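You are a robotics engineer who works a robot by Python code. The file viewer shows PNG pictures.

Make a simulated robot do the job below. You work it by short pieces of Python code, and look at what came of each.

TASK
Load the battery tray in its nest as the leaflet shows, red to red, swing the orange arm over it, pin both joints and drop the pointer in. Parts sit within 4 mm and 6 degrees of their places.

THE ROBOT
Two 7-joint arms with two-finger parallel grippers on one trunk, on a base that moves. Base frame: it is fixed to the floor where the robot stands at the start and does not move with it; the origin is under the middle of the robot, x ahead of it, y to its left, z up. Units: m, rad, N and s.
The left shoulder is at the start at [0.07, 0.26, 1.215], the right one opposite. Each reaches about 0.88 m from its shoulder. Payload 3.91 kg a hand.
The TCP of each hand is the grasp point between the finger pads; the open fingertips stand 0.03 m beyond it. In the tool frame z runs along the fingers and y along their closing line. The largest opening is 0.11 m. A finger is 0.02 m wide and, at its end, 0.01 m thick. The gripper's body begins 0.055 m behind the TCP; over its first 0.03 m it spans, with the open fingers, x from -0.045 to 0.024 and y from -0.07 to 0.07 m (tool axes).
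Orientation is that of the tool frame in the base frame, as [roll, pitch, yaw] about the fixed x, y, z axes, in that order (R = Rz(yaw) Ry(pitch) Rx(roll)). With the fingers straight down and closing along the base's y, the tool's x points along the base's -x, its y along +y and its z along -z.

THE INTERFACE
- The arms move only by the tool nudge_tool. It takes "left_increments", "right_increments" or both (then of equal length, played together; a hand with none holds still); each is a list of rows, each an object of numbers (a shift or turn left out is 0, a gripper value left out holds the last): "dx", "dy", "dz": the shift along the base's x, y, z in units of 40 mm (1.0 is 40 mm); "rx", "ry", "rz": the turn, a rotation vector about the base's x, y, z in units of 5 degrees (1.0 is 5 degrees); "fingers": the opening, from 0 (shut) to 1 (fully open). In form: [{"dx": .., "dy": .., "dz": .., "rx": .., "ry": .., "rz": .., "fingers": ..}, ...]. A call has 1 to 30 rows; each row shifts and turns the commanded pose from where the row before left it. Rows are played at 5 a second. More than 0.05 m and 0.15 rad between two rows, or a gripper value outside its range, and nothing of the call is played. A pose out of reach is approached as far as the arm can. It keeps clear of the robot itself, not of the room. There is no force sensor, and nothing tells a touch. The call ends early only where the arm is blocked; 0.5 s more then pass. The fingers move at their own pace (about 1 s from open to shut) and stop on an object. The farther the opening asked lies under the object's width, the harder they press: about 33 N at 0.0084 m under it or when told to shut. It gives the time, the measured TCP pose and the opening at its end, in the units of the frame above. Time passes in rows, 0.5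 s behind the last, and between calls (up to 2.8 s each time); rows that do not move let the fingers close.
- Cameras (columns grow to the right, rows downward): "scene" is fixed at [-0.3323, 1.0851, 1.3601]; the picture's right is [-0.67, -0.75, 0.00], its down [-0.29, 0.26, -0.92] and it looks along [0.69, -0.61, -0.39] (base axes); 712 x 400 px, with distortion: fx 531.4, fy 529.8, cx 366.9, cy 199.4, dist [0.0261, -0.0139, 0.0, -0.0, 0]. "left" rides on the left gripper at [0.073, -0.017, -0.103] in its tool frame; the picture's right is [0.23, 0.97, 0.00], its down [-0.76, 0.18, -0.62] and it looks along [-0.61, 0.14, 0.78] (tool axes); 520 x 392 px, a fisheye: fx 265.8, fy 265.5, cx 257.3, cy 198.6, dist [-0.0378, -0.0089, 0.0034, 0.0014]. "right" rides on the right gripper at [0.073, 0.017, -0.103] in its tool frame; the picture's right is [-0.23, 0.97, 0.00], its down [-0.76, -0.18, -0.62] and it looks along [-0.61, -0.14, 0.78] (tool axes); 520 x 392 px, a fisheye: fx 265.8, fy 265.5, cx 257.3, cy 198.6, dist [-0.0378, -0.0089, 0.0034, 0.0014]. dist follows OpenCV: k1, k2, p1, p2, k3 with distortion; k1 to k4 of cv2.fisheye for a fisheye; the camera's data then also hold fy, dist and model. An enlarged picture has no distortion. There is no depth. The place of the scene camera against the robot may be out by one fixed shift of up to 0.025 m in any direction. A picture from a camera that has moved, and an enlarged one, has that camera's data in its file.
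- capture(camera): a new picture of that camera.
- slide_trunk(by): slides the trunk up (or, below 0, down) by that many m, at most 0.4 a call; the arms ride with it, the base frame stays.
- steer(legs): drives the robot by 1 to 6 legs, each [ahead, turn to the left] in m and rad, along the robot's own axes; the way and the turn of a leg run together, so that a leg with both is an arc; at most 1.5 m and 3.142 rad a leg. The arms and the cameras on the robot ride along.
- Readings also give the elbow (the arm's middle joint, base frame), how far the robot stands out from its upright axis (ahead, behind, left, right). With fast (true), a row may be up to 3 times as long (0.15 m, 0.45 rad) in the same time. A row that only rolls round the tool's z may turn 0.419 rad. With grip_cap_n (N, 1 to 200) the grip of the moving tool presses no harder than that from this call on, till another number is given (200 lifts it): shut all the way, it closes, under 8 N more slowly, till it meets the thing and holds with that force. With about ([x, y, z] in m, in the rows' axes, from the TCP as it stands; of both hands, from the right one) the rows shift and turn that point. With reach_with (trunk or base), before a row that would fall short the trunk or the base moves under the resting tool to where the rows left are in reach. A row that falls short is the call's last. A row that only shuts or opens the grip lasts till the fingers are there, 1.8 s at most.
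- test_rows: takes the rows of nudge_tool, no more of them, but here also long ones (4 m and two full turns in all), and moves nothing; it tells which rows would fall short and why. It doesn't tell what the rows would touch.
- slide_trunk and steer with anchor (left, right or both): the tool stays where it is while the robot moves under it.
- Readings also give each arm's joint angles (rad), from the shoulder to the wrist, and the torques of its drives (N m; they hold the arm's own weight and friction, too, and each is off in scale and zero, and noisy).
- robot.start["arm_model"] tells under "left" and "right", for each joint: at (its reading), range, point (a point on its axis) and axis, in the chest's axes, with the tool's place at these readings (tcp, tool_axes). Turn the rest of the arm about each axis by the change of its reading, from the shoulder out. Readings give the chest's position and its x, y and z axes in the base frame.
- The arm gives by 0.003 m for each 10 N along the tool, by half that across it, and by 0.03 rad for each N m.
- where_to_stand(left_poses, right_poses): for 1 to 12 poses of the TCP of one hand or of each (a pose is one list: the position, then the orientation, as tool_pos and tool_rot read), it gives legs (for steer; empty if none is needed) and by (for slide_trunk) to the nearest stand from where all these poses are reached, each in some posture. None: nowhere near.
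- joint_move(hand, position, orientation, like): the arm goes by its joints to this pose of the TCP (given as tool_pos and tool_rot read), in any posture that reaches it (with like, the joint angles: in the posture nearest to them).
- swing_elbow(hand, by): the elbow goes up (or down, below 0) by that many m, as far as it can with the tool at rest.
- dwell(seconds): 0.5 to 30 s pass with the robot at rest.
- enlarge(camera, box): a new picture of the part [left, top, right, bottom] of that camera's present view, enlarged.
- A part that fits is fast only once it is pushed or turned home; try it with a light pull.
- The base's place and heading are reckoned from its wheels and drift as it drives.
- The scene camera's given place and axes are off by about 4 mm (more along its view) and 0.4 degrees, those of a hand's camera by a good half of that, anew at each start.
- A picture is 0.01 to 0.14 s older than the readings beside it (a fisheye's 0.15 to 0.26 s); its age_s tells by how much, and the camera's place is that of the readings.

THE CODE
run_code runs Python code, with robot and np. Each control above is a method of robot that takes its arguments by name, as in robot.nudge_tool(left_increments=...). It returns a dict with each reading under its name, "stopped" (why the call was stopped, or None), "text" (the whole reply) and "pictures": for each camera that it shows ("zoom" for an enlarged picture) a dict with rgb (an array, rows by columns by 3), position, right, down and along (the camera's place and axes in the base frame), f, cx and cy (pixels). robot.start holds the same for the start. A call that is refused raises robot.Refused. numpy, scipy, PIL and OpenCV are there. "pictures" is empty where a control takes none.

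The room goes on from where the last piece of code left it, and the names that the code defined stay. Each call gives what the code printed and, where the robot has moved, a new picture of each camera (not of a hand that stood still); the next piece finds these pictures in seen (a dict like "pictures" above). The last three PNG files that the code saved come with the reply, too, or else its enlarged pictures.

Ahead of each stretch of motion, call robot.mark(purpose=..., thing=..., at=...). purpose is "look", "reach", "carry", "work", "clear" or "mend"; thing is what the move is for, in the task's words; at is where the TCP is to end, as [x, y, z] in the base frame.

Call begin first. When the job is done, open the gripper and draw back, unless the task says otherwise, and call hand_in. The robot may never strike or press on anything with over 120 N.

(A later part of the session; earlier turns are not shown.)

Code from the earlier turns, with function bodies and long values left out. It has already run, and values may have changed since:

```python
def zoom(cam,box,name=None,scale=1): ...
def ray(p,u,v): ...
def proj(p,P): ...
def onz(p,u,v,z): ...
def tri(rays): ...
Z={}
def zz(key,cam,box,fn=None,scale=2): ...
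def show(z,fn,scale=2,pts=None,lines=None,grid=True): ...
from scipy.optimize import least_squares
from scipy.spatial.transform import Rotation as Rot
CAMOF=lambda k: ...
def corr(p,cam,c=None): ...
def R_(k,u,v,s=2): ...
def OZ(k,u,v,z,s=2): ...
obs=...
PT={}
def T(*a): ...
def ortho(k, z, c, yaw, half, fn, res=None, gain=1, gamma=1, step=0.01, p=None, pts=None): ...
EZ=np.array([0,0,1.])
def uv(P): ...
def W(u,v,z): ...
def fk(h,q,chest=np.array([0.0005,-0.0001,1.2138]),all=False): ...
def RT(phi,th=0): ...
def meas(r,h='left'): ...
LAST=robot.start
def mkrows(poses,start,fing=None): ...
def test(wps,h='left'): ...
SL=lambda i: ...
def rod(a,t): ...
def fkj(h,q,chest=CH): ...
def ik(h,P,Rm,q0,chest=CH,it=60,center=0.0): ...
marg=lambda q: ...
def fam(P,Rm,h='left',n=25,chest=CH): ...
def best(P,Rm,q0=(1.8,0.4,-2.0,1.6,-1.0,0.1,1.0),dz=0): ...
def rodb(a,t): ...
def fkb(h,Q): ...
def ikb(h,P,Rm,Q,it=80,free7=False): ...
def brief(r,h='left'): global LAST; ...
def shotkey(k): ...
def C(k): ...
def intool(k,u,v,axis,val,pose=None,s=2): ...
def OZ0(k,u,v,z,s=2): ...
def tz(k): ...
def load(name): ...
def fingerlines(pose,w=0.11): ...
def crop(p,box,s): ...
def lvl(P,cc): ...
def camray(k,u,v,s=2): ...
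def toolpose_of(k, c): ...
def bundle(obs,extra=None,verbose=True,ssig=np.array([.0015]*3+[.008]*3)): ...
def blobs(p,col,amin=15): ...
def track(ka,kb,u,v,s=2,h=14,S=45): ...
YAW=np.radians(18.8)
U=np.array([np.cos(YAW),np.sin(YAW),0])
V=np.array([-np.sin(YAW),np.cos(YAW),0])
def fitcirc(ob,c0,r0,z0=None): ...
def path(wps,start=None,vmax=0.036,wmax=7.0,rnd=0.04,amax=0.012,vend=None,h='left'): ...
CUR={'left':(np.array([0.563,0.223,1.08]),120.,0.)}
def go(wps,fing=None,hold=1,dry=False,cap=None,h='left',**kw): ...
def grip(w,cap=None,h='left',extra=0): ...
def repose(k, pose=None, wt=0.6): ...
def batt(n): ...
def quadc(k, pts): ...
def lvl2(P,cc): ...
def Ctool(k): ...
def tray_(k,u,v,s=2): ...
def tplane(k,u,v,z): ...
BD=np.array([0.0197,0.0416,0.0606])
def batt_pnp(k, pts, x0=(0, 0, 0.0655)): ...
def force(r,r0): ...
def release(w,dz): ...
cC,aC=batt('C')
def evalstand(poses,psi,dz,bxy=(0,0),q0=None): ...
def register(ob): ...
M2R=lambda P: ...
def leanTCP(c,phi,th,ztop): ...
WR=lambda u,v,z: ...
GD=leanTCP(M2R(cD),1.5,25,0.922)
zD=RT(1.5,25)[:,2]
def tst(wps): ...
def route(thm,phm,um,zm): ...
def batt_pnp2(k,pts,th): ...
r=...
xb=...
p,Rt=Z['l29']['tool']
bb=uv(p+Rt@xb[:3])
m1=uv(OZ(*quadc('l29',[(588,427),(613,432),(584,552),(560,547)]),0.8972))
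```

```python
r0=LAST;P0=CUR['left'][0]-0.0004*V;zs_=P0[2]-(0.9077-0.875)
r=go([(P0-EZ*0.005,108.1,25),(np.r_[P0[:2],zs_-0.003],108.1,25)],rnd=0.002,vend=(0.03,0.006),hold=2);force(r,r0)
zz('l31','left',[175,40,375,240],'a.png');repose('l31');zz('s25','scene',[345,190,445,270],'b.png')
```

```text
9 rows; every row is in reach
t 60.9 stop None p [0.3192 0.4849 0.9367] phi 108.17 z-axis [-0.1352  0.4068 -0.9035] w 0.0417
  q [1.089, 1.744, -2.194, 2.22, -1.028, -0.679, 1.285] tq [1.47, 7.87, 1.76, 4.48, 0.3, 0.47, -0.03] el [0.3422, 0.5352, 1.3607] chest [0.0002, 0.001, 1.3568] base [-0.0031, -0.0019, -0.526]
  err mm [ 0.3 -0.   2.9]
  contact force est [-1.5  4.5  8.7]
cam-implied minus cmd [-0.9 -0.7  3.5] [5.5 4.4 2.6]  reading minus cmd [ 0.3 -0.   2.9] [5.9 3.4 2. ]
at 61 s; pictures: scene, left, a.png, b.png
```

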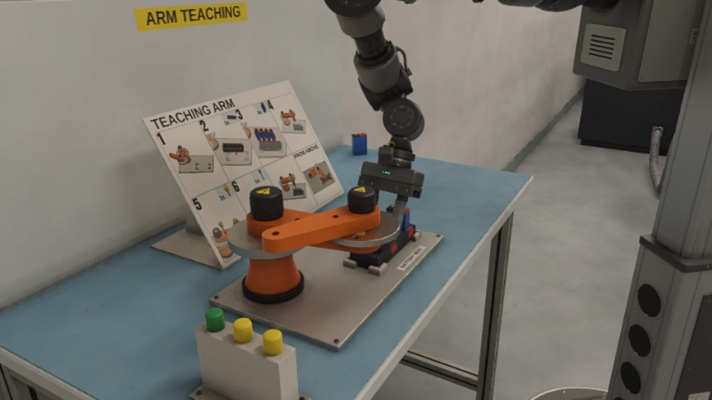

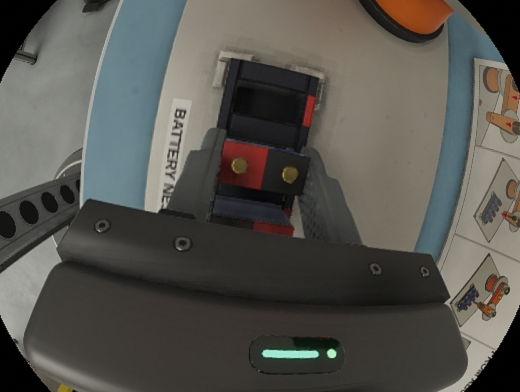

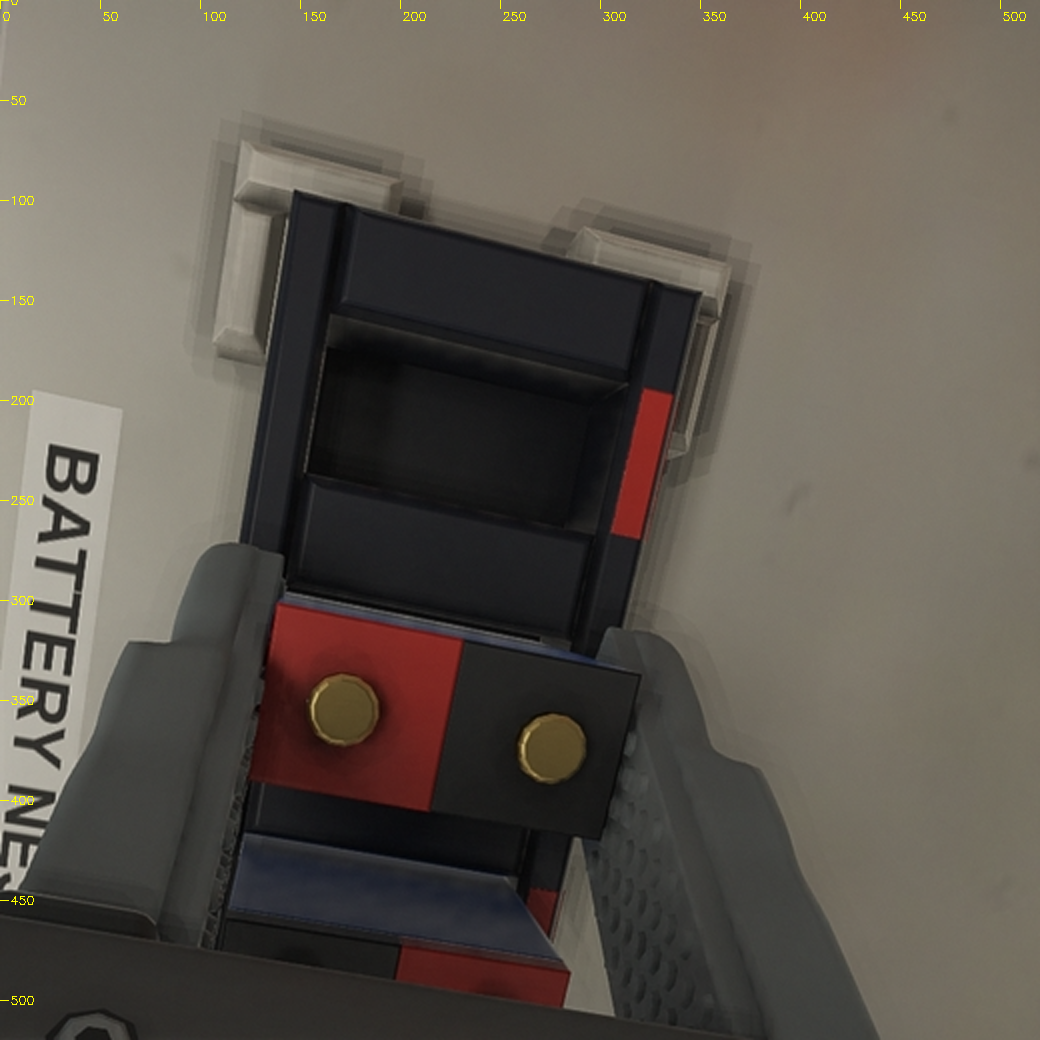

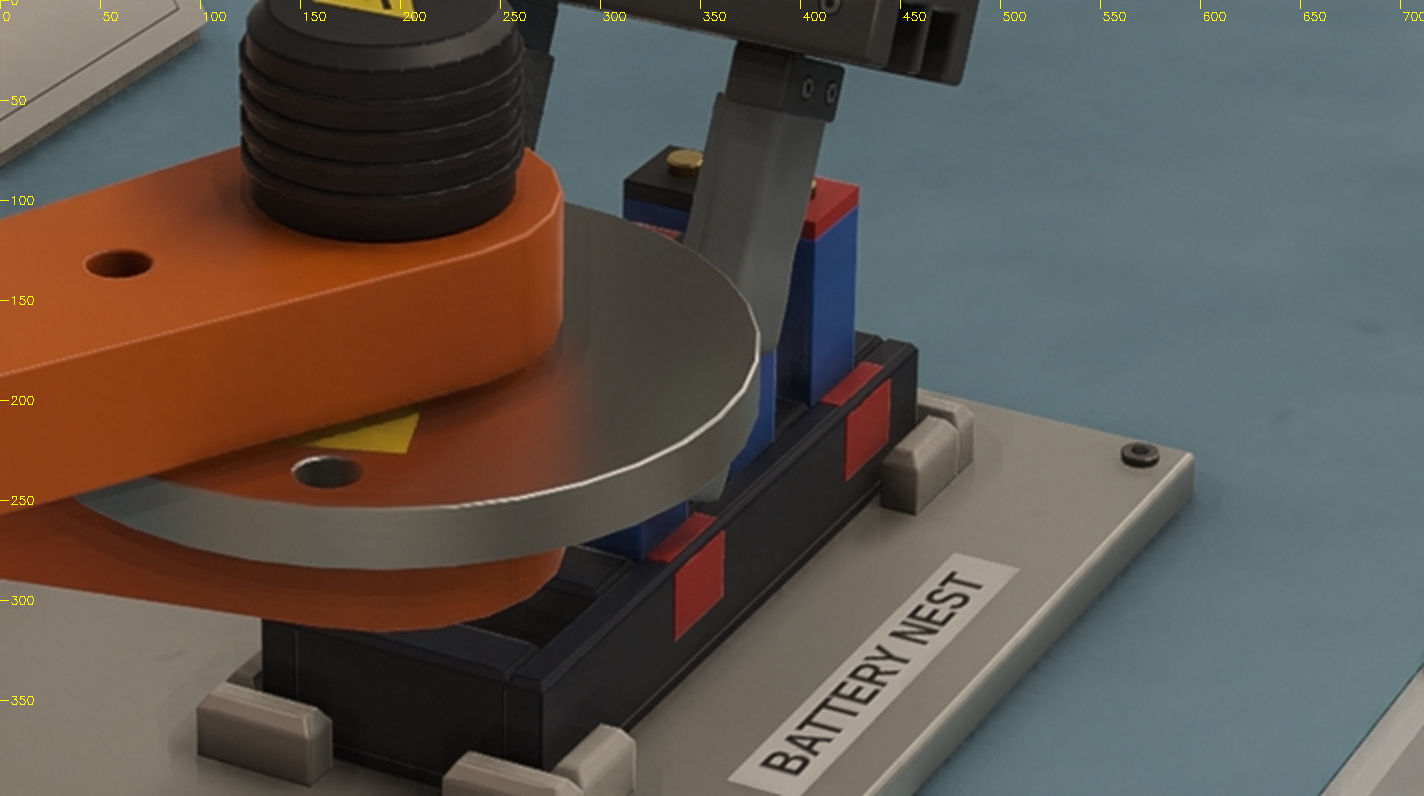

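```python
tc=np.array([OZ('l28',*a,0.922) for a in [(593,401),(813,638),(675,779),(451,556)]]);bc=np.array([OZ('l28',*a,0.8615) for a in [(152,374),(58,482),(237,646)]])
d=tc[0]-tc[1]+tc[3]-tc[2];print(tc.mean(0),(bc[0]+bc[2])/2,M2R(cC),np.degrees(np.arctan2(d[1],d[0])),np.linalg.norm(d)/2)
phC=np.degrees(np.arctan2(d[1],d[0]))-90
GC=leanTCP((tc.mean(0)+M2R(cC))/2,phC,15,0.922);zC=RT(phC,15)[:,2]
robot.mark(purpose='clear',thing='battery',at=[P0[0],P0[1],0.99])
release(0.064,0.003)
robot.mark(purpose='reach',thing='battery',at=GC.tolist())
r=go([(np.r_[P0[:2],0.995],108.1,22),(WR(0.09,-0.12,1.0),65,12),(WR(0.18,-0.32,1.0),15,12),(GC-0.08*zC,phC,15),(GC,phC,15)],rnd=[0.015,0.06,0.08,0.035],fing=0.068,hold=3,vmax=0.042,wmax=8)
if r: zz('l32','left',[175,40,375,240],'a.png');repose('l32')
```

```text
[0.8219 0.1046 0.922 ] [0.8219 0.1045 0.8615] [0.8219 0.1035 0.924 ] 65.99874874729362 0.041674837602295504
t 62.0 stop None p [0.3197 0.485  0.9371] phi 108.35 z-axis [-0.1308  0.4025 -0.906 ] w 0.0639
  q [1.089, 1.754, -2.192, 2.224, -1.018, -0.681, 1.272] tq [-0.06, 10.42, 1.01, 3.59, -0.97, -0.31, -0.1] el [0.3436, 0.5359, 1.3593] chest [0.0005, 0.0014, 1.3567] base [-0.0031, -0.0019, -0.526]
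28 rows; every row is in reach
t 67.6 stop None p [0.8187 0.1063 0.9243] phi -24.01 z-axis [ 0.2416 -0.1037 -0.9648] w 0.0677
  q [1.286, 0.705, -1.693, 0.785, -0.942, -0.003, -1.347] tq [24.31, 4.77, 3.75, 0.13, 0.27, -0.25, -0.05] el [0.5571, 0.2329, 1.2648] chest [0.0, 0.0001, 1.3559] base [-0.0031, -0.0019, -0.526]
  err mm [ 0.6  0.5 -0.2]
cam-implied minus cmd [-2.3 -1.   0.4] [ 3.  -1.7  2.3]  reading minus cmd [ 0.6  0.5 -0.2] [ 1.5 -5.2  0.8]
at 68 s; pictures: scene, left, a.png
```

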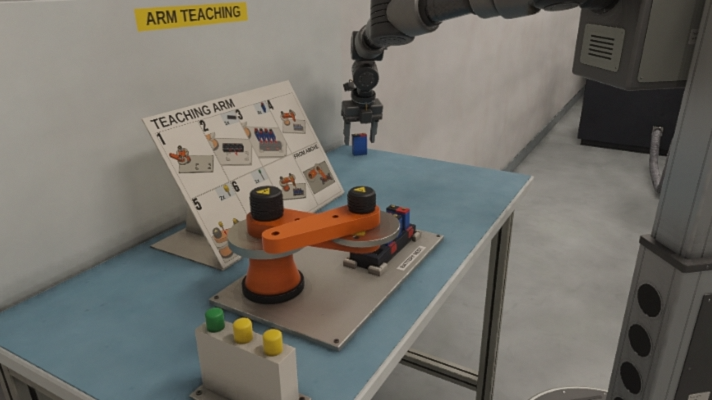

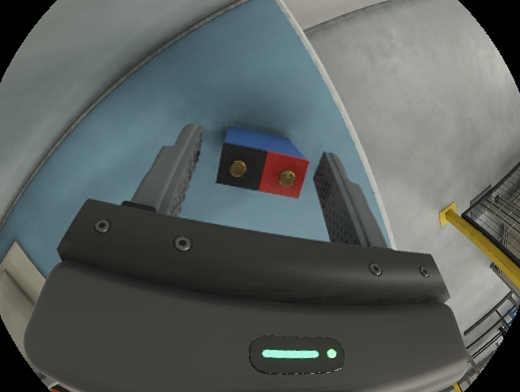

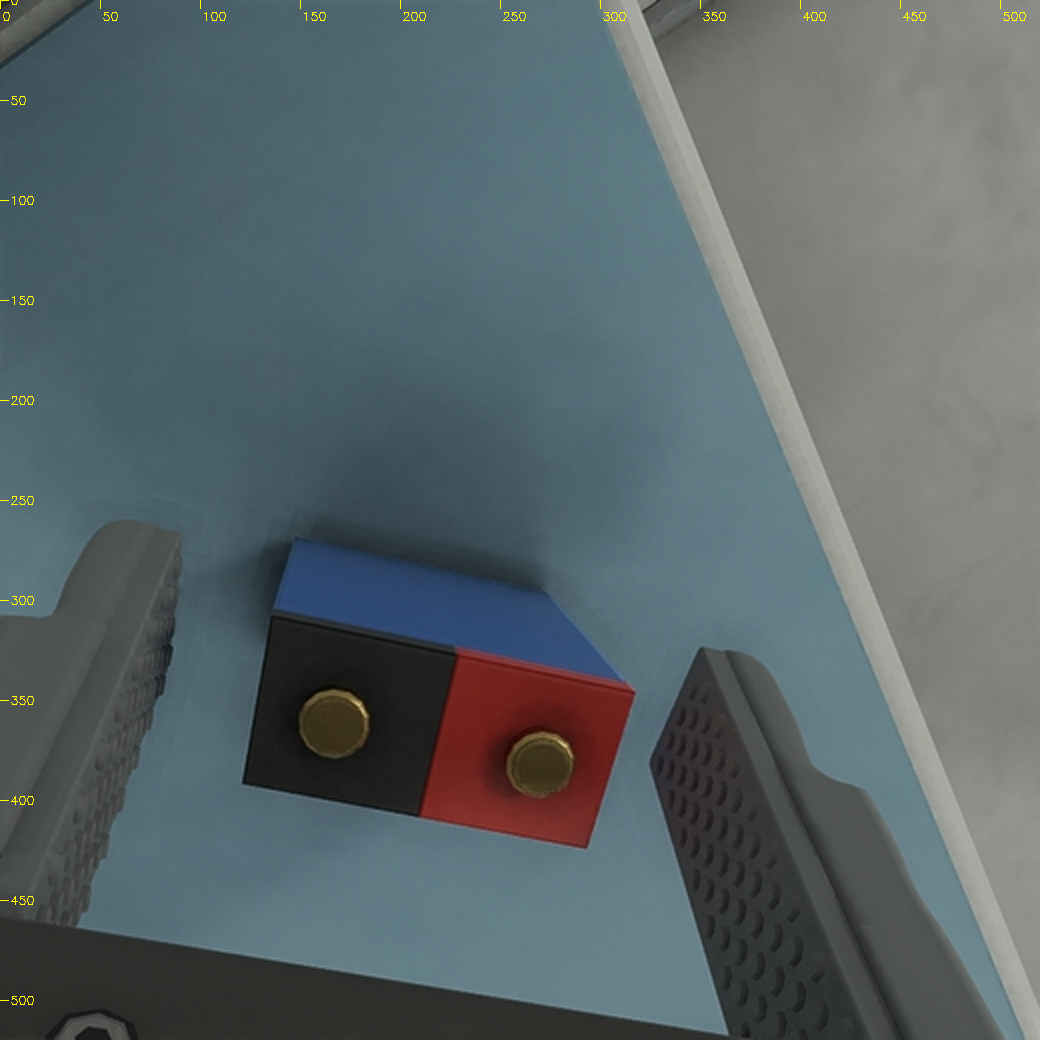

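```python
xb=batt_pnp2('l32',{(1,-1,1):(272,616),(1,1,1):(635,692),(-1,1,1):(587,848),(-1,-1,1):(243,783),(1,-1,0):(295,538),(1,1,0):(546,592)},15)
r=grip(0.0,cap=25)
if 0.036<r['left_grip_width']<0.044:
    xt=xb[:3].copy();xt[1]=0;bot=RT(108.8,15)@xt;S1=W(-0.0005,0.056,0.875)-bot;print('S1',S1)
    robot.mark(purpose='carry',thing='battery',at=S1.tolist())
    r=go([(GC+EZ*0.055-0.015*U,phC,15),(WR(0.17,-0.30,1.0),20,12),(WR(0.085,-0.10,1.01),70,10),(np.r_[S1[:2],1.012]+0.012*U,108.8,15),(S1+EZ*0.05,108.8,15),(S1+EZ*0.033,108.8,15)],rnd=[0.03,0.08,0.07,0.015,0.01],hold=3,vmax=0.042,wmax=8)
    if r:
        zz('l33','left',[175,40,375,240],'a.png');repose('l33');zz('s26','scene',[335,160,445,275],'b.png')
```

```text
battery bottom, upright axes [ 4.43 -0.57 62.99] turn deg [-0.06 -0.28 -0.1 ] rms 0.03
t 69.7 stop None p [0.8192 0.1063 0.9246] phi -23.89 z-axis [ 0.2392 -0.1042 -0.9654] w 0.0417
  q [1.286, 0.703, -1.693, 0.777, -0.942, 0.003, -1.351] tq [21.65, 4.2, 3.65, 0.4, 0.4, -0.25, -0.11] el [0.5546, 0.2305, 1.2627] chest [-0.0003, 0.0001, 1.356] base [-0.0031, -0.0019, -0.526]
  err mm [1.1 0.5 0.1]
S1 [0.3059 0.5227 0.938 ]
27 rows; every row is in reach
t 75.2 stop None p [0.3069 0.5239 0.9695] phi 108.92 z-axis [-0.0889  0.2484 -0.9646] w 0.0417
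  q [1.239, 2.133, -2.149, 2.176, -0.932, -0.478, 0.794] tq [-5.93, 7.66, 2.93, 2.63, -0.8, -0.32, -0.05] el [0.208, 0.5666, 1.4005] chest [0.001, -0.0002, 1.3588] base [-0.0031, -0.0019, -0.526]
  err mm [ 1.   1.2 -1.5]
cam-implied minus cmd [ 0.6 -0.3 -0.8] [0.6 3.2 3. ]  reading minus cmd [ 1.   1.2 -1.5] [3.8 5.  3. ]
at 75 s; pictures: scene, left, a.png, b.png
```

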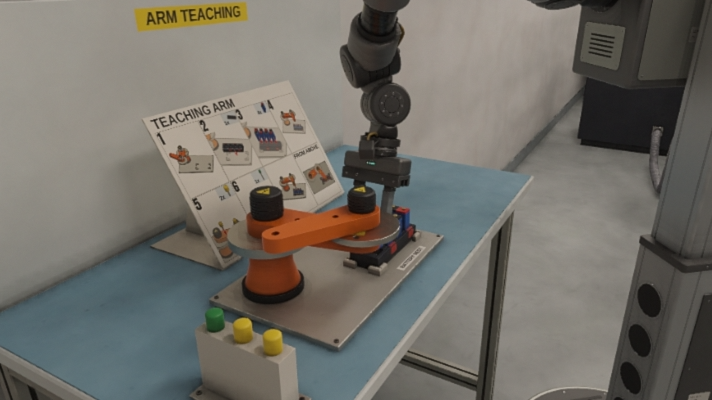

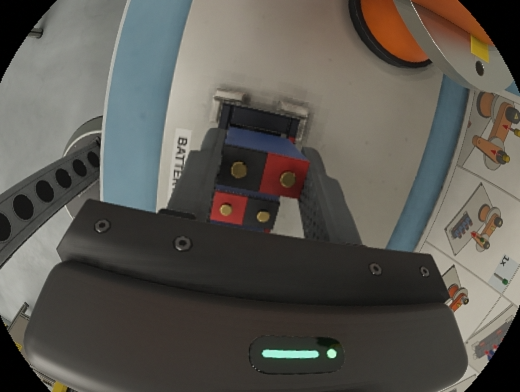

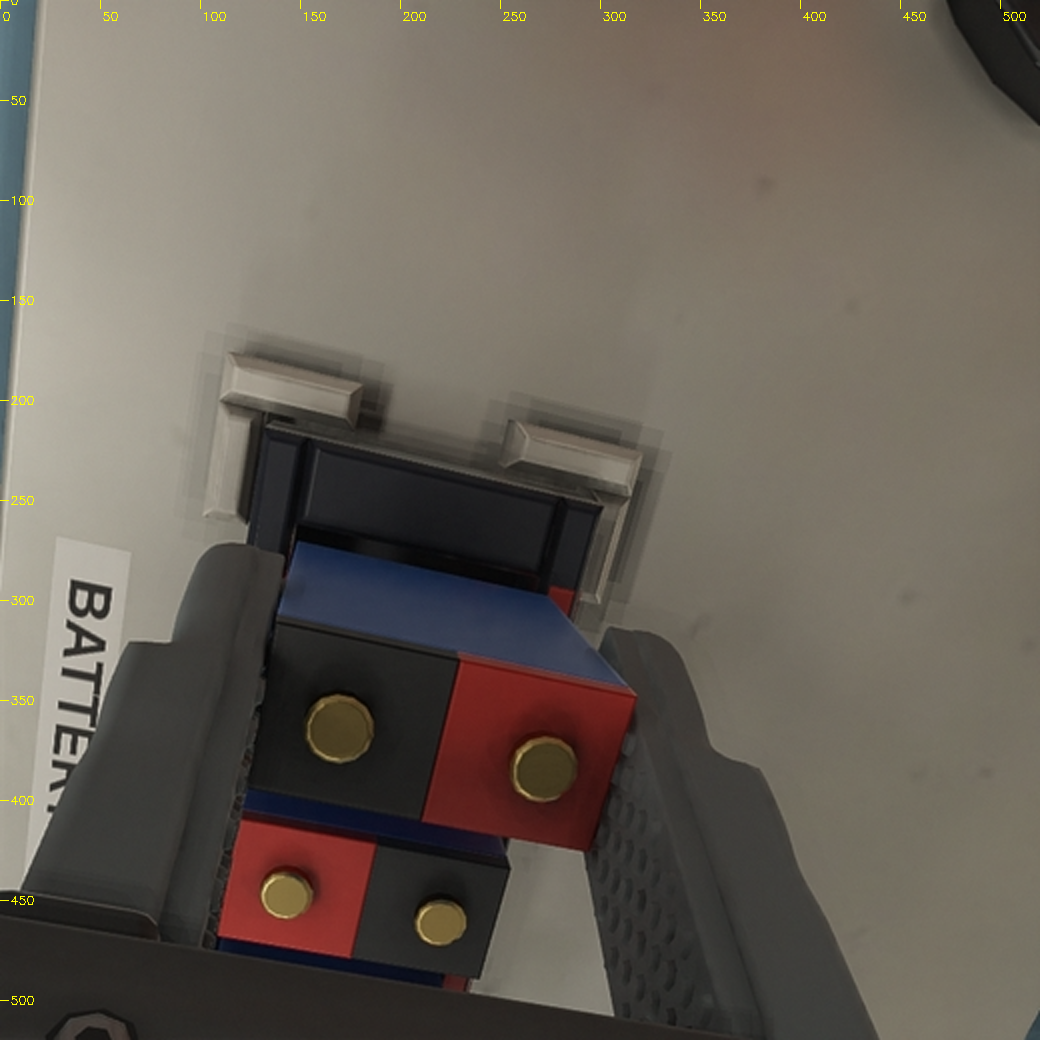

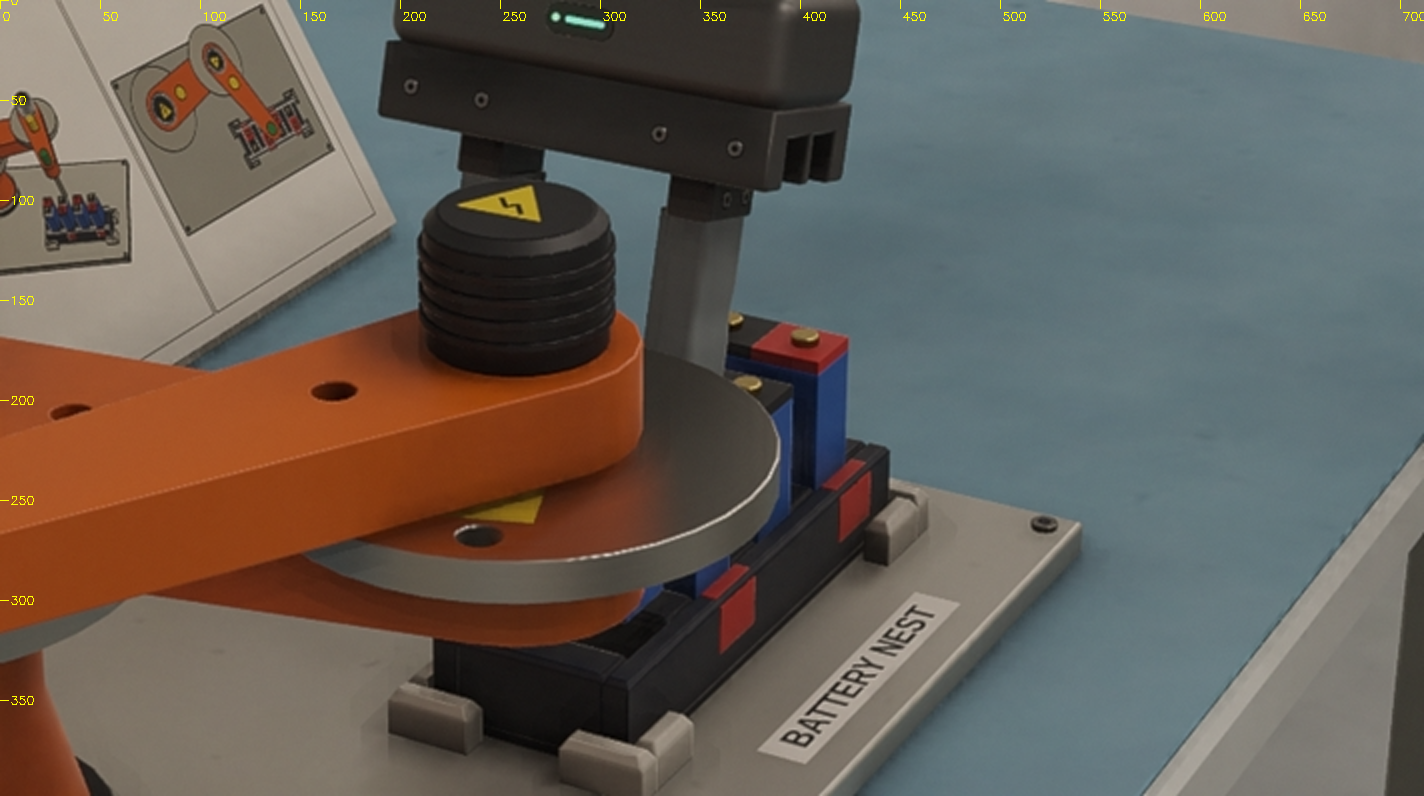

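```python
xb=batt_pnp2('l33',{(1,-1,1):(277,622),(1,1,1):(637,696),(-1,1,1):(589,851),(-1,-1,1):(247,788),(1,-1,0):(298,542),(1,1,0):(549,595)},15)
p,Rt=Z['l33']['tool'];bb=uv(p+Rt@xb[:3]);print('battery bottom uv',bb)
print('bottom corners',[uv(OZ('l33',*a,bb[2])) for a in [(298,542),(549,595)]])
print('mark edge',[uv(OZ('l33',*a,0.8972)) for a in [(551,586),(574,591)]])
print('label',[uv(OZ('l33',*a,0.870)) for a in [(57,537),(131,552)]],uv(PT['LNL']),uv(PT['LFL']))
ortho('l33',0.8972,W(0,0.06,0),YAW,(0.04,0.05),'a.png',gain=1.6,gamma=0.7)
zz('l34','left',[420,10,505,100],'b.png');repose('l34')
```

```text
battery bottom, upright axes [ 3.92  0.09 63.49] turn deg [-0.16 -0.2  -0.27] rms 0.05
battery bottom uv [-0.0001  0.0556  0.9071]
bottom corners [array([-0.0211,  0.0653,  0.9071]), array([0.0207, 0.0657, 0.9071])]
mark edge [array([0.0228, 0.0658, 0.8972]), array([0.0269, 0.0658, 0.8972])]
label [array([-0.0661,  0.0509,  0.87  ]), array([-0.0523,  0.0511,  0.87  ])] [-0.0652  0.0507  0.87  ] [-0.0513  0.0508  0.87  ]
cam-implied minus cmd [ 0.6 -0.3 -0.8] [0.6 3.2 3. ]  reading minus cmd [ 1.   1.2 -1.5] [3.8 5.  3. ]
at 75 s; pictures: a.png, b.png
```

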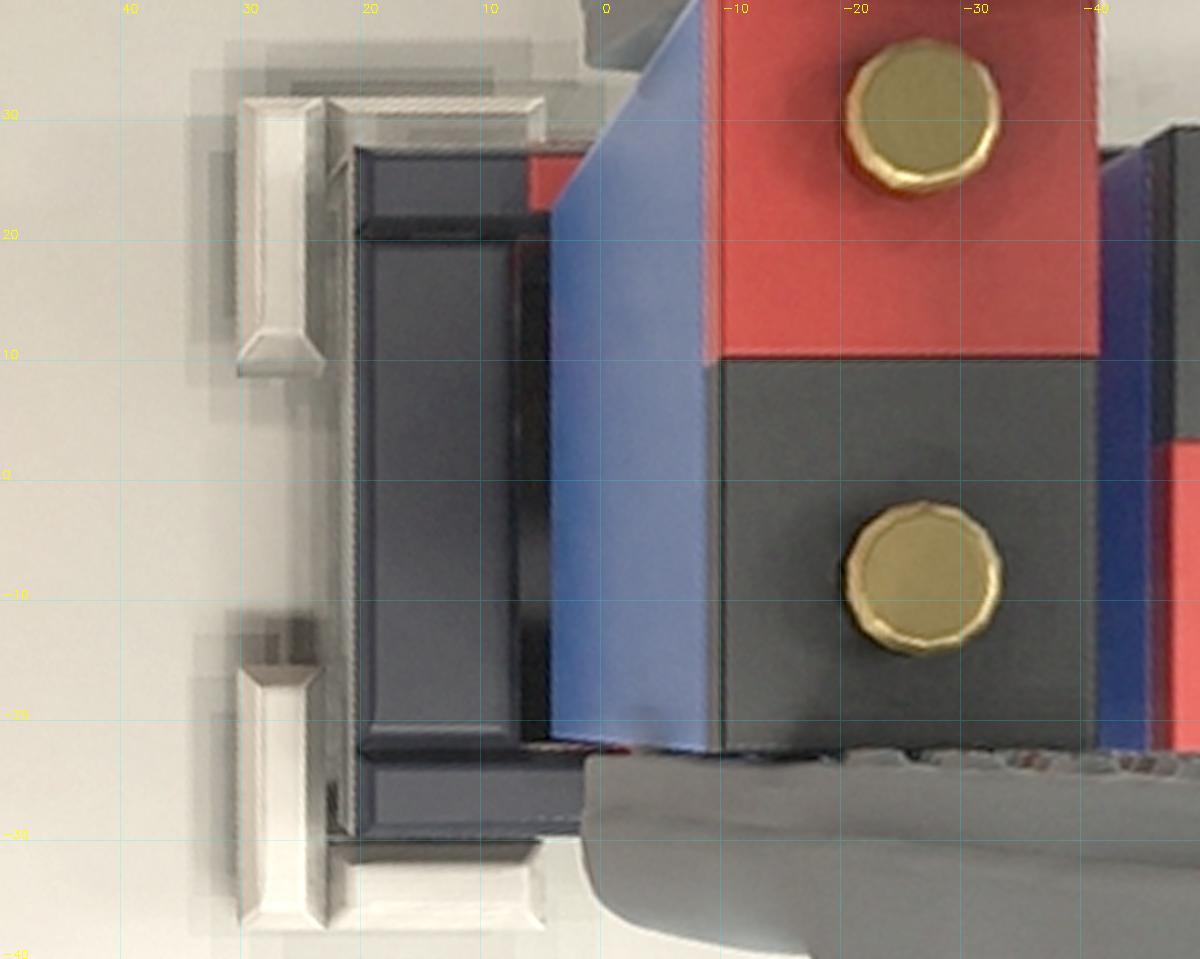

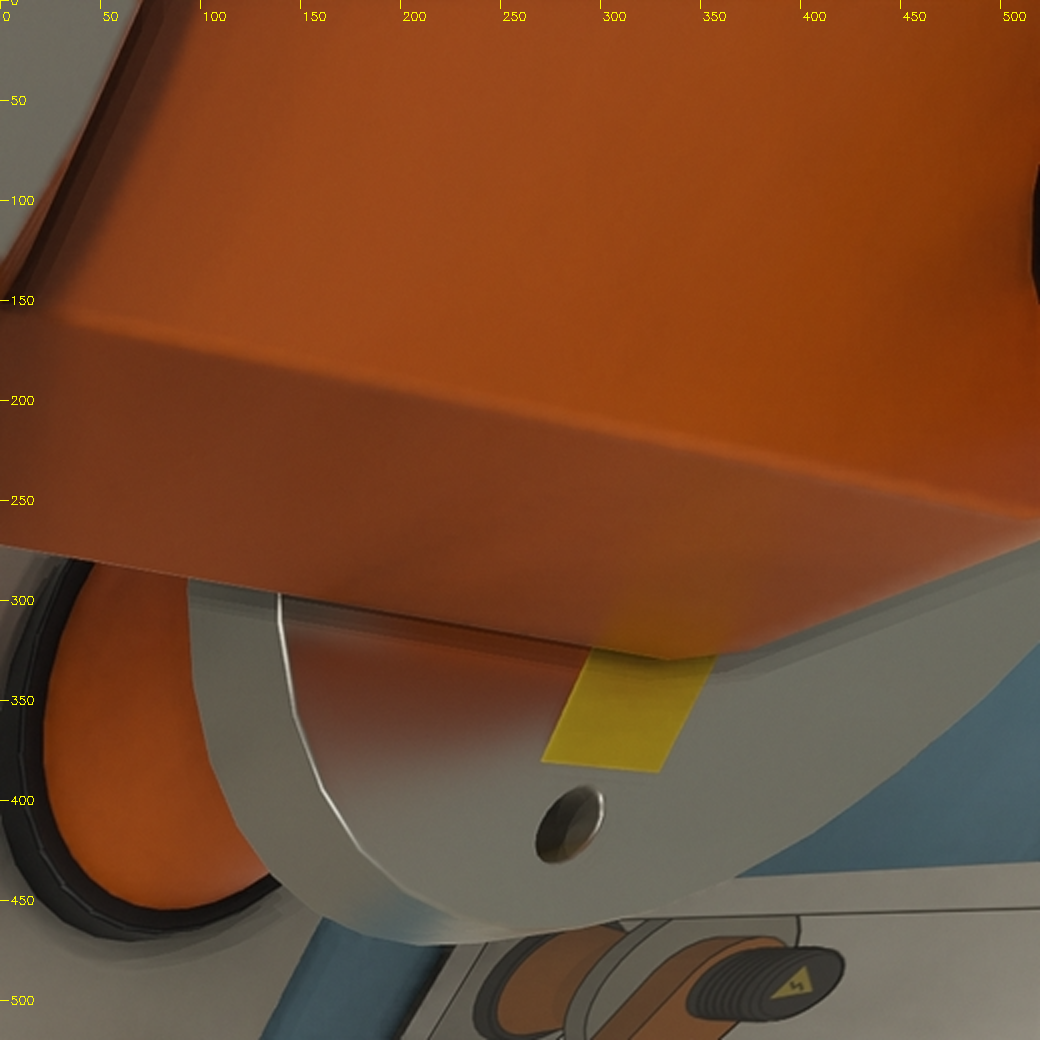

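```python
r0=LAST;P0=CUR['left'][0]+0.0002*V-0.0008*U;zs_=P0[2]-(0.9071-0.875)
r=go([(P0-EZ*0.005,108.45,15),(np.r_[P0[:2],zs_-0.003],108.45,15)],rnd=0.002,vend=(0.03,0.006),hold=2);force(r,r0)
zz('l35','left',[175,40,375,240],'a.png');repose('l35');zz('s27','scene',[335,160,445,275],'b.png')
```

```text
9 rows; every row is in reach
t 77.1 stop None p [0.307  0.5229 0.9383] phi 108.35 z-axis [-0.0867  0.2533 -0.9635] w 0.0417
  q [1.311, 2.087, -2.286, 2.115, -0.853, -0.515, 0.754] tq [-4.92, 5.11, 1.97, 2.56, -0.16, 0.34, -0.15] el [0.2206, 0.5693, 1.3762] chest [-0.0004, -0.0007, 1.3557] base [-0.0031, -0.0019, -0.526]
  err mm [1.9 0.3 2.4]
  contact force est [-1.3  0.4 14.9]
cam-implied minus cmd [-0.3  0.   2.8] [ 6.3  3.1 -0.7]  reading minus cmd [1.9 0.3 2.4] [ 7.9  5.3 -1.1]
at 77 s; pictures: scene, left, a.png, b.png
```

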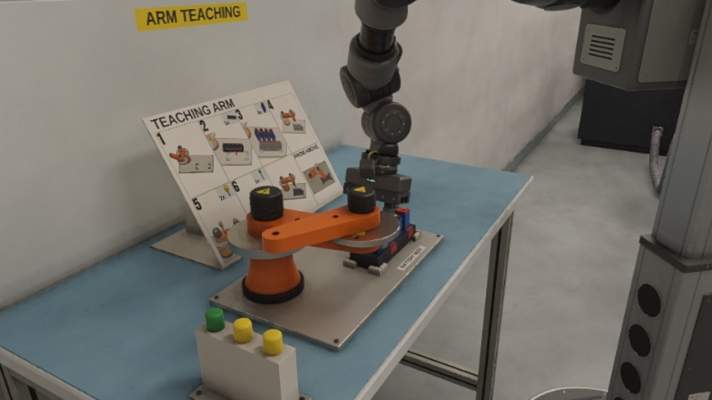

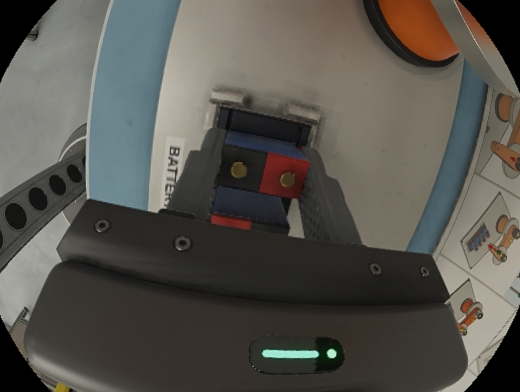

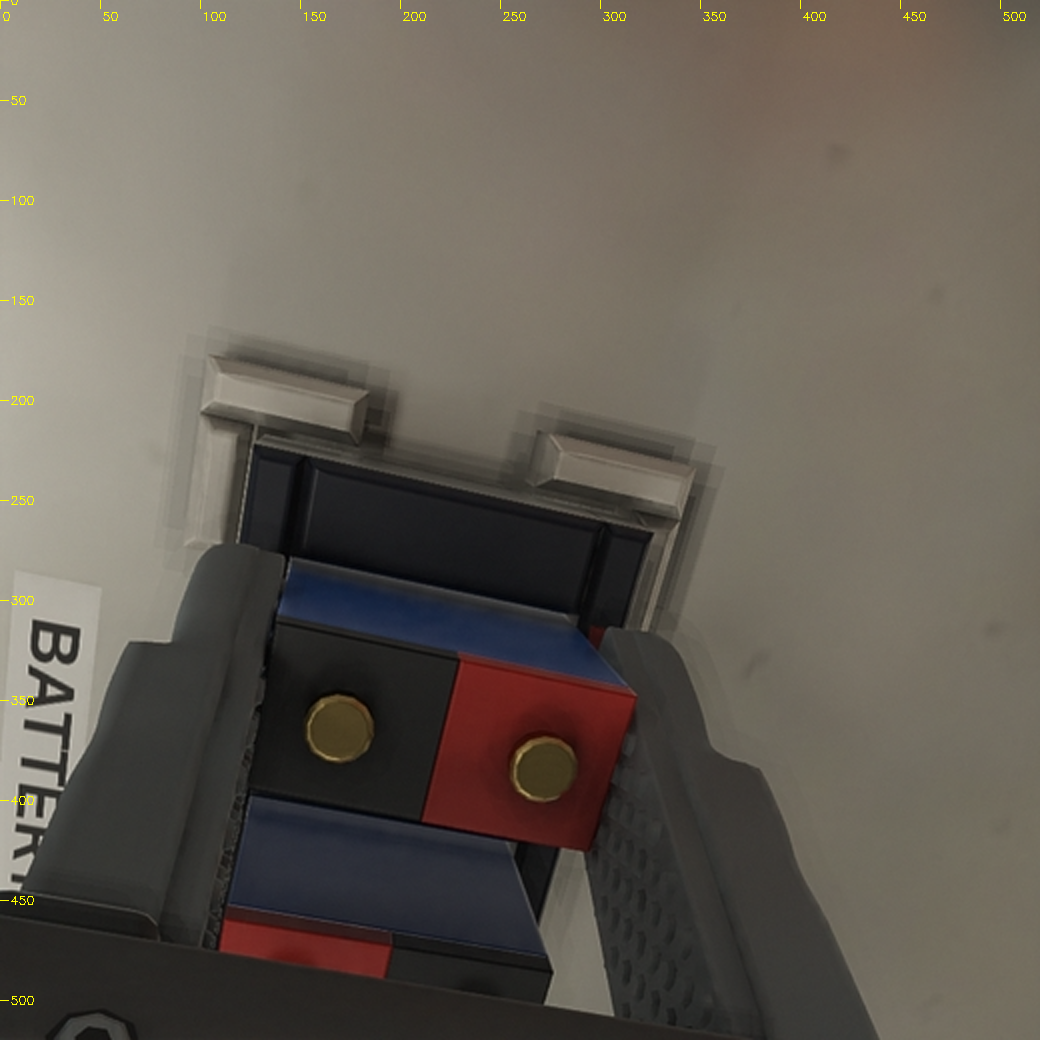

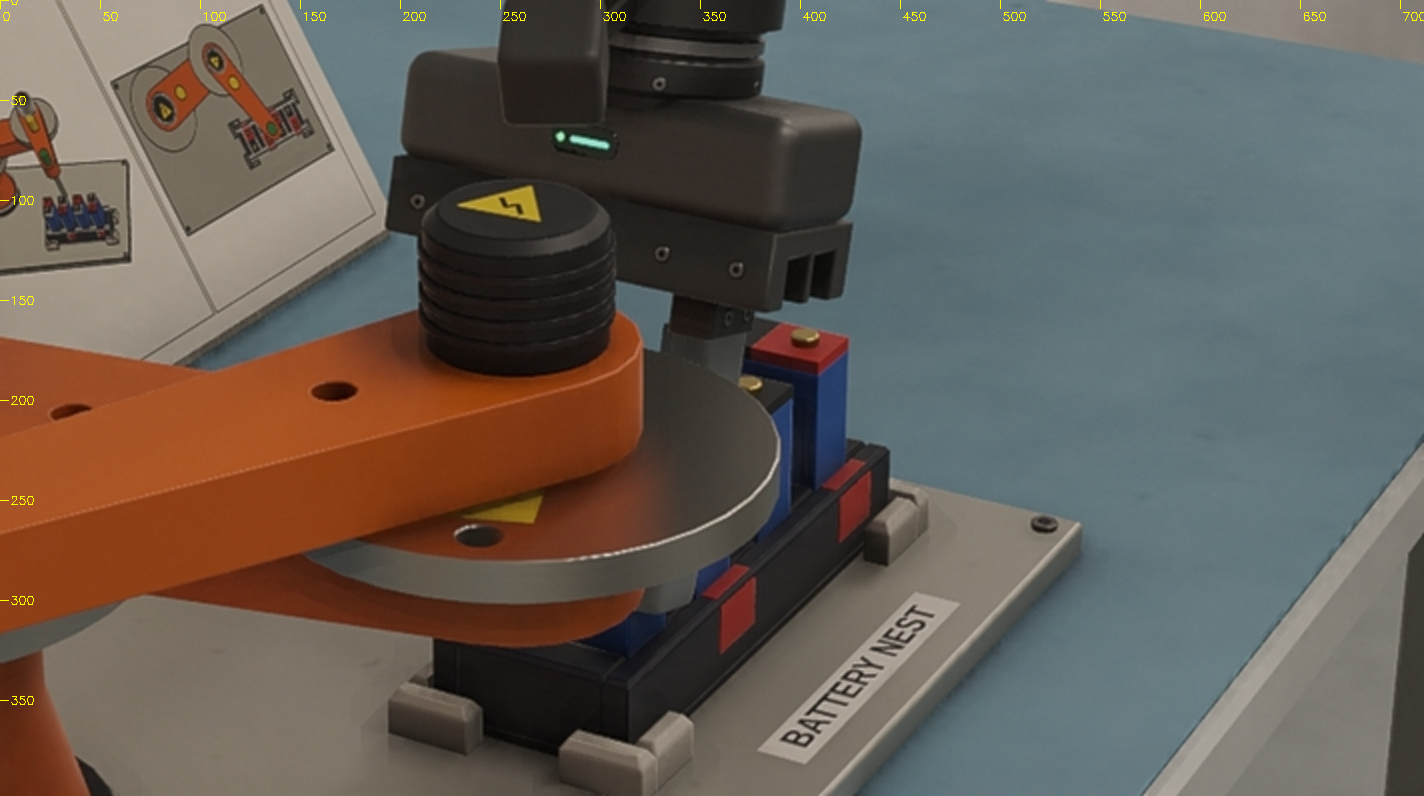

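```python
for n in list(obs):
    obs[n]=[a for a in obs[n] if a[0] not in ('l14','l17')]
    if len(obs[n])<2: del obs[n]
obs['LNR']+=[('l18',76,347),('l23',65,543)];obs['LFR']+=[('l18',157,366),('l23',139,558)]
obs['sNR']+=[('l18',52,629),('l23',44,775)];obs['sFR']+=[('l23',980,944)]
obs['LNL']+=[('l29',78,417),('l33',57,537)];obs['LFL']+=[('l29',154,434),('l33',131,552)]
obs['DH1']+=[('l30',506,662),('l34',570,824)];obs['Yq1']+=[('l30',468,594),('l34',541,761)];obs['Yq2']+=[('l30',581,611),('l34',660,772)]
obs['H2']=[('s9',476,166),('l4',303,729)];obs['H3']=[('s10',719,472),('l4',508,860)]
obs['ts1']=[('s10',540,106),('l3',693,874)];obs['ts2']=[('s10',665,70),('l3',562,844)];obs['ts3']=[('s10',665,124),('l3',713,743)]
bundle(obs,lvl,verbose=['sNR','sFR','LNL','LFL','LNR','DH1','Yq1','Yq2','H1','H2','H3','ts1','ts2','ts3','te1','te2','te3','st1','st2'],ssig=np.array([.0008]*3+[.002]*3))
eD,_=fitcirc([('l4',230,363),('l4',300,387),('l4',350,490),('l4',100,422),('l4',80,884),('l4',160,863),('l4',0,570),('s9',1352,280),('s9',1300,372),('s9',1190,440),('s9',1030,486),('s9',850,501),('s9',640,483),('s9',1290,175),('s9',1170,108)],[0.215,0.624,1.012],0.056);print('elbow disc',eD,_)
sD,_=fitcirc([('l3',815,530),('l3',790,412),('l3',370,952),('l3',200,895),('l3',130,720),('l3',165,590),('l3',240,478),('s10',294,490),('s10',365,395),('s10',400,590),('s10',550,619),('l30',201,438),('l30',260,612),('l30',355,722),('l30',730,688),('l30',920,465),('l34',281,640),('l34',322,790),('l34',400,886),('l34',820,830),('l34',980,700)],[0.35,0.705,0.975],0.065);print('shoulder disc',sD,_)
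ang=lambda d:np.degrees(np.arctan2(d[1],d[0]))%360
S_=sD[:2];E_=eD[:2];DH2=OZ('s9',761,452,eD[3])
print('tri centres',np.mean([PT[a] for a in ('ts1','ts2','ts3')],0),np.mean([PT[a] for a in ('te1','te2','te3')],0))
for n,a,b in [('S-E',S_,E_),('S-H1',S_,PT['H1'][:2]),('S-DH1',S_,PT['DH1'][:2]),('E-H2',E_,PT['H2'][:2]),('E-H3',E_,PT['H3'][:2]),('H2-H3',PT['H2'][:2],PT['H3'][:2]),('E-DH2',E_,DH2[:2]),('Yq',PT['Yq1'][:2],PT['Yq2'][:2]),('S-Yq',S_,(PT['Yq1']+PT['Yq2'])[:2]/2)]: print(n,round(np.linalg.norm(b-a),4),round(ang(b-a),2))
ortho('l4',PT['H3'][2],(E_+PT['H3'][:2])/2,np.radians(ang(PT['H3'][:2]-E_)-90),(0.06,0.11),'a.png')
ortho('l3',PT['DH1'][2],S_,np.radians(ang(PT['DH1'][:2]-S_)-90),(0.07,0.08),'b.png')
ortho('s9',eD[3],E_,np.radians(ang(DH2[:2]-E_)-90),(0.065,0.08),'c.png')
```

```text
own [0.03 0.11 0.03 0.11] scene [0.37 0.07 0.44 0.2 ]
sNR [0.2923 0.3526 0.8712] [0.31 0.24 1.01 0.28 0.29 0.69 0.02 0.15]
sFR [0.5118 0.4281 0.8711] [0.45 0.18 0.42 0.83 0.02]
LNR [0.2765 0.4062 0.8706] [0.2  0.58 0.81 0.65 0.08 0.04]
LNL [0.2446 0.501  0.8708] [0.12 0.1  0.23 0.8  0.06 0.03 0.05]
LFL [0.2577 0.5056 0.8708] [0.17 0.64 0.84 0.04 0.04 0.05]
H3 [0.2307 0.7641 1.0376] [0.09 0.04]
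H2 [0.2191 0.6709 1.0377] [0.29 0.07]
H1 [0.308  0.6773 1.0039] [0.07 0.25 0.4 ]
ts1 [0.359  0.718  1.0464] [0.06 0.02]
ts2 [0.3591 0.6927 1.0465] [0.22 0.07]
ts3 [0.3376 0.706  1.0464] [0.2  0.03]
te1 [0.2232 0.6341 1.0682] [0.16 0.04]
te2 [0.2206 0.6146 1.0682] [0.28 0.06]
te3 [0.2043 0.6265 1.0682] [0.06 0.01]
st1 [0.1067 0.8232 0.9536] [0.12 0.08]
st2 [0.0963 0.8528 0.9536] [0.04 0.03]
DH1 [0.379  0.6574 0.9752] [0.13 0.75 0.02 0.13]
Yq1 [0.367  0.6589 0.9752] [0.16 1.33 0.05 0.04]
Yq2 [0.3845 0.6687 0.9753] [0.05 0.53 0.07 0.09]
{'scene': array([-11.3,   4.6,  -2.9,   2.3,  -2.3,   2.2]), 'left': array([-2.3,  1.9,  1.6,  0.3, -0.6, -1.1]), 'right': array([-2.1,  0.8,  0.5,  1. , -0.6,  0.2])} cost 48.54256314486355
shot l1 world dp [-0.5  0.6  0.6] dr [ 1.   0.8 -0.4]
shot l33 world dp [ 0.5 -0.2 -0.3] dr [-0.1 -0.5 -0.3]
shot l15 world dp [ 0.2  0.2 -0.2] dr [ 0.3 -0.2 -0. ]
shot l23 world dp [ 0.1 -0.3 -0.2] dr [ 0.2 -0.1  0.4]
shot l29 world dp [ 0.2 -0.3  0.2] dr [-0.1 -0.3 -0.2]
shot l18 world dp [0.1 0.1 0.1] dr [-0.1 -0.  -0. ]
shot l10 world dp [-0.6  0.3 -0.3] dr [-1.   1.4  1.1]
shot r1 world dp [-0.  -0.3  0.4] dr [ 0.4 -1.3 -0.5]
shot r4 world dp [ 0.1 -0.  -0.4] dr [-0.4  1.6  0.4]
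elbow disc [0.2135 0.6258 0.0565 1.0138] [ 0.  -0.1 -0.1  0.4  0.2  0.3 -0.6  0.3  0.   0.3  0.4 -0.1 -0.7 -0.3  0. ]
shoulder disc [0.3533 0.7023 0.0655 0.9756] [ 0.2  0.6  0.4 -0.1 -0.2 -0.7 -0.9  0.5 -0.6 -0.4 -0.5  0.3  0.5  0.3  0.4 -0.6  0.1  0.1  0.   0.5 -0. ]
tri centres [0.3519 0.7056 1.0464] [0.216  0.6251 1.0682]
S-E 0.1594 208.67
S-H1 0.0517 208.88
S-DH1 0.0517 299.84
E-H2 0.0454 82.92
E-H3 0.1393 82.9
H2-H3 0.0939 82.9
E-DH2 0.0458 128.98
Yq 0.0201 29.12
S-Yq 0.0445 300.3
at 77 s; pictures: a.png, b.png, c.png
```

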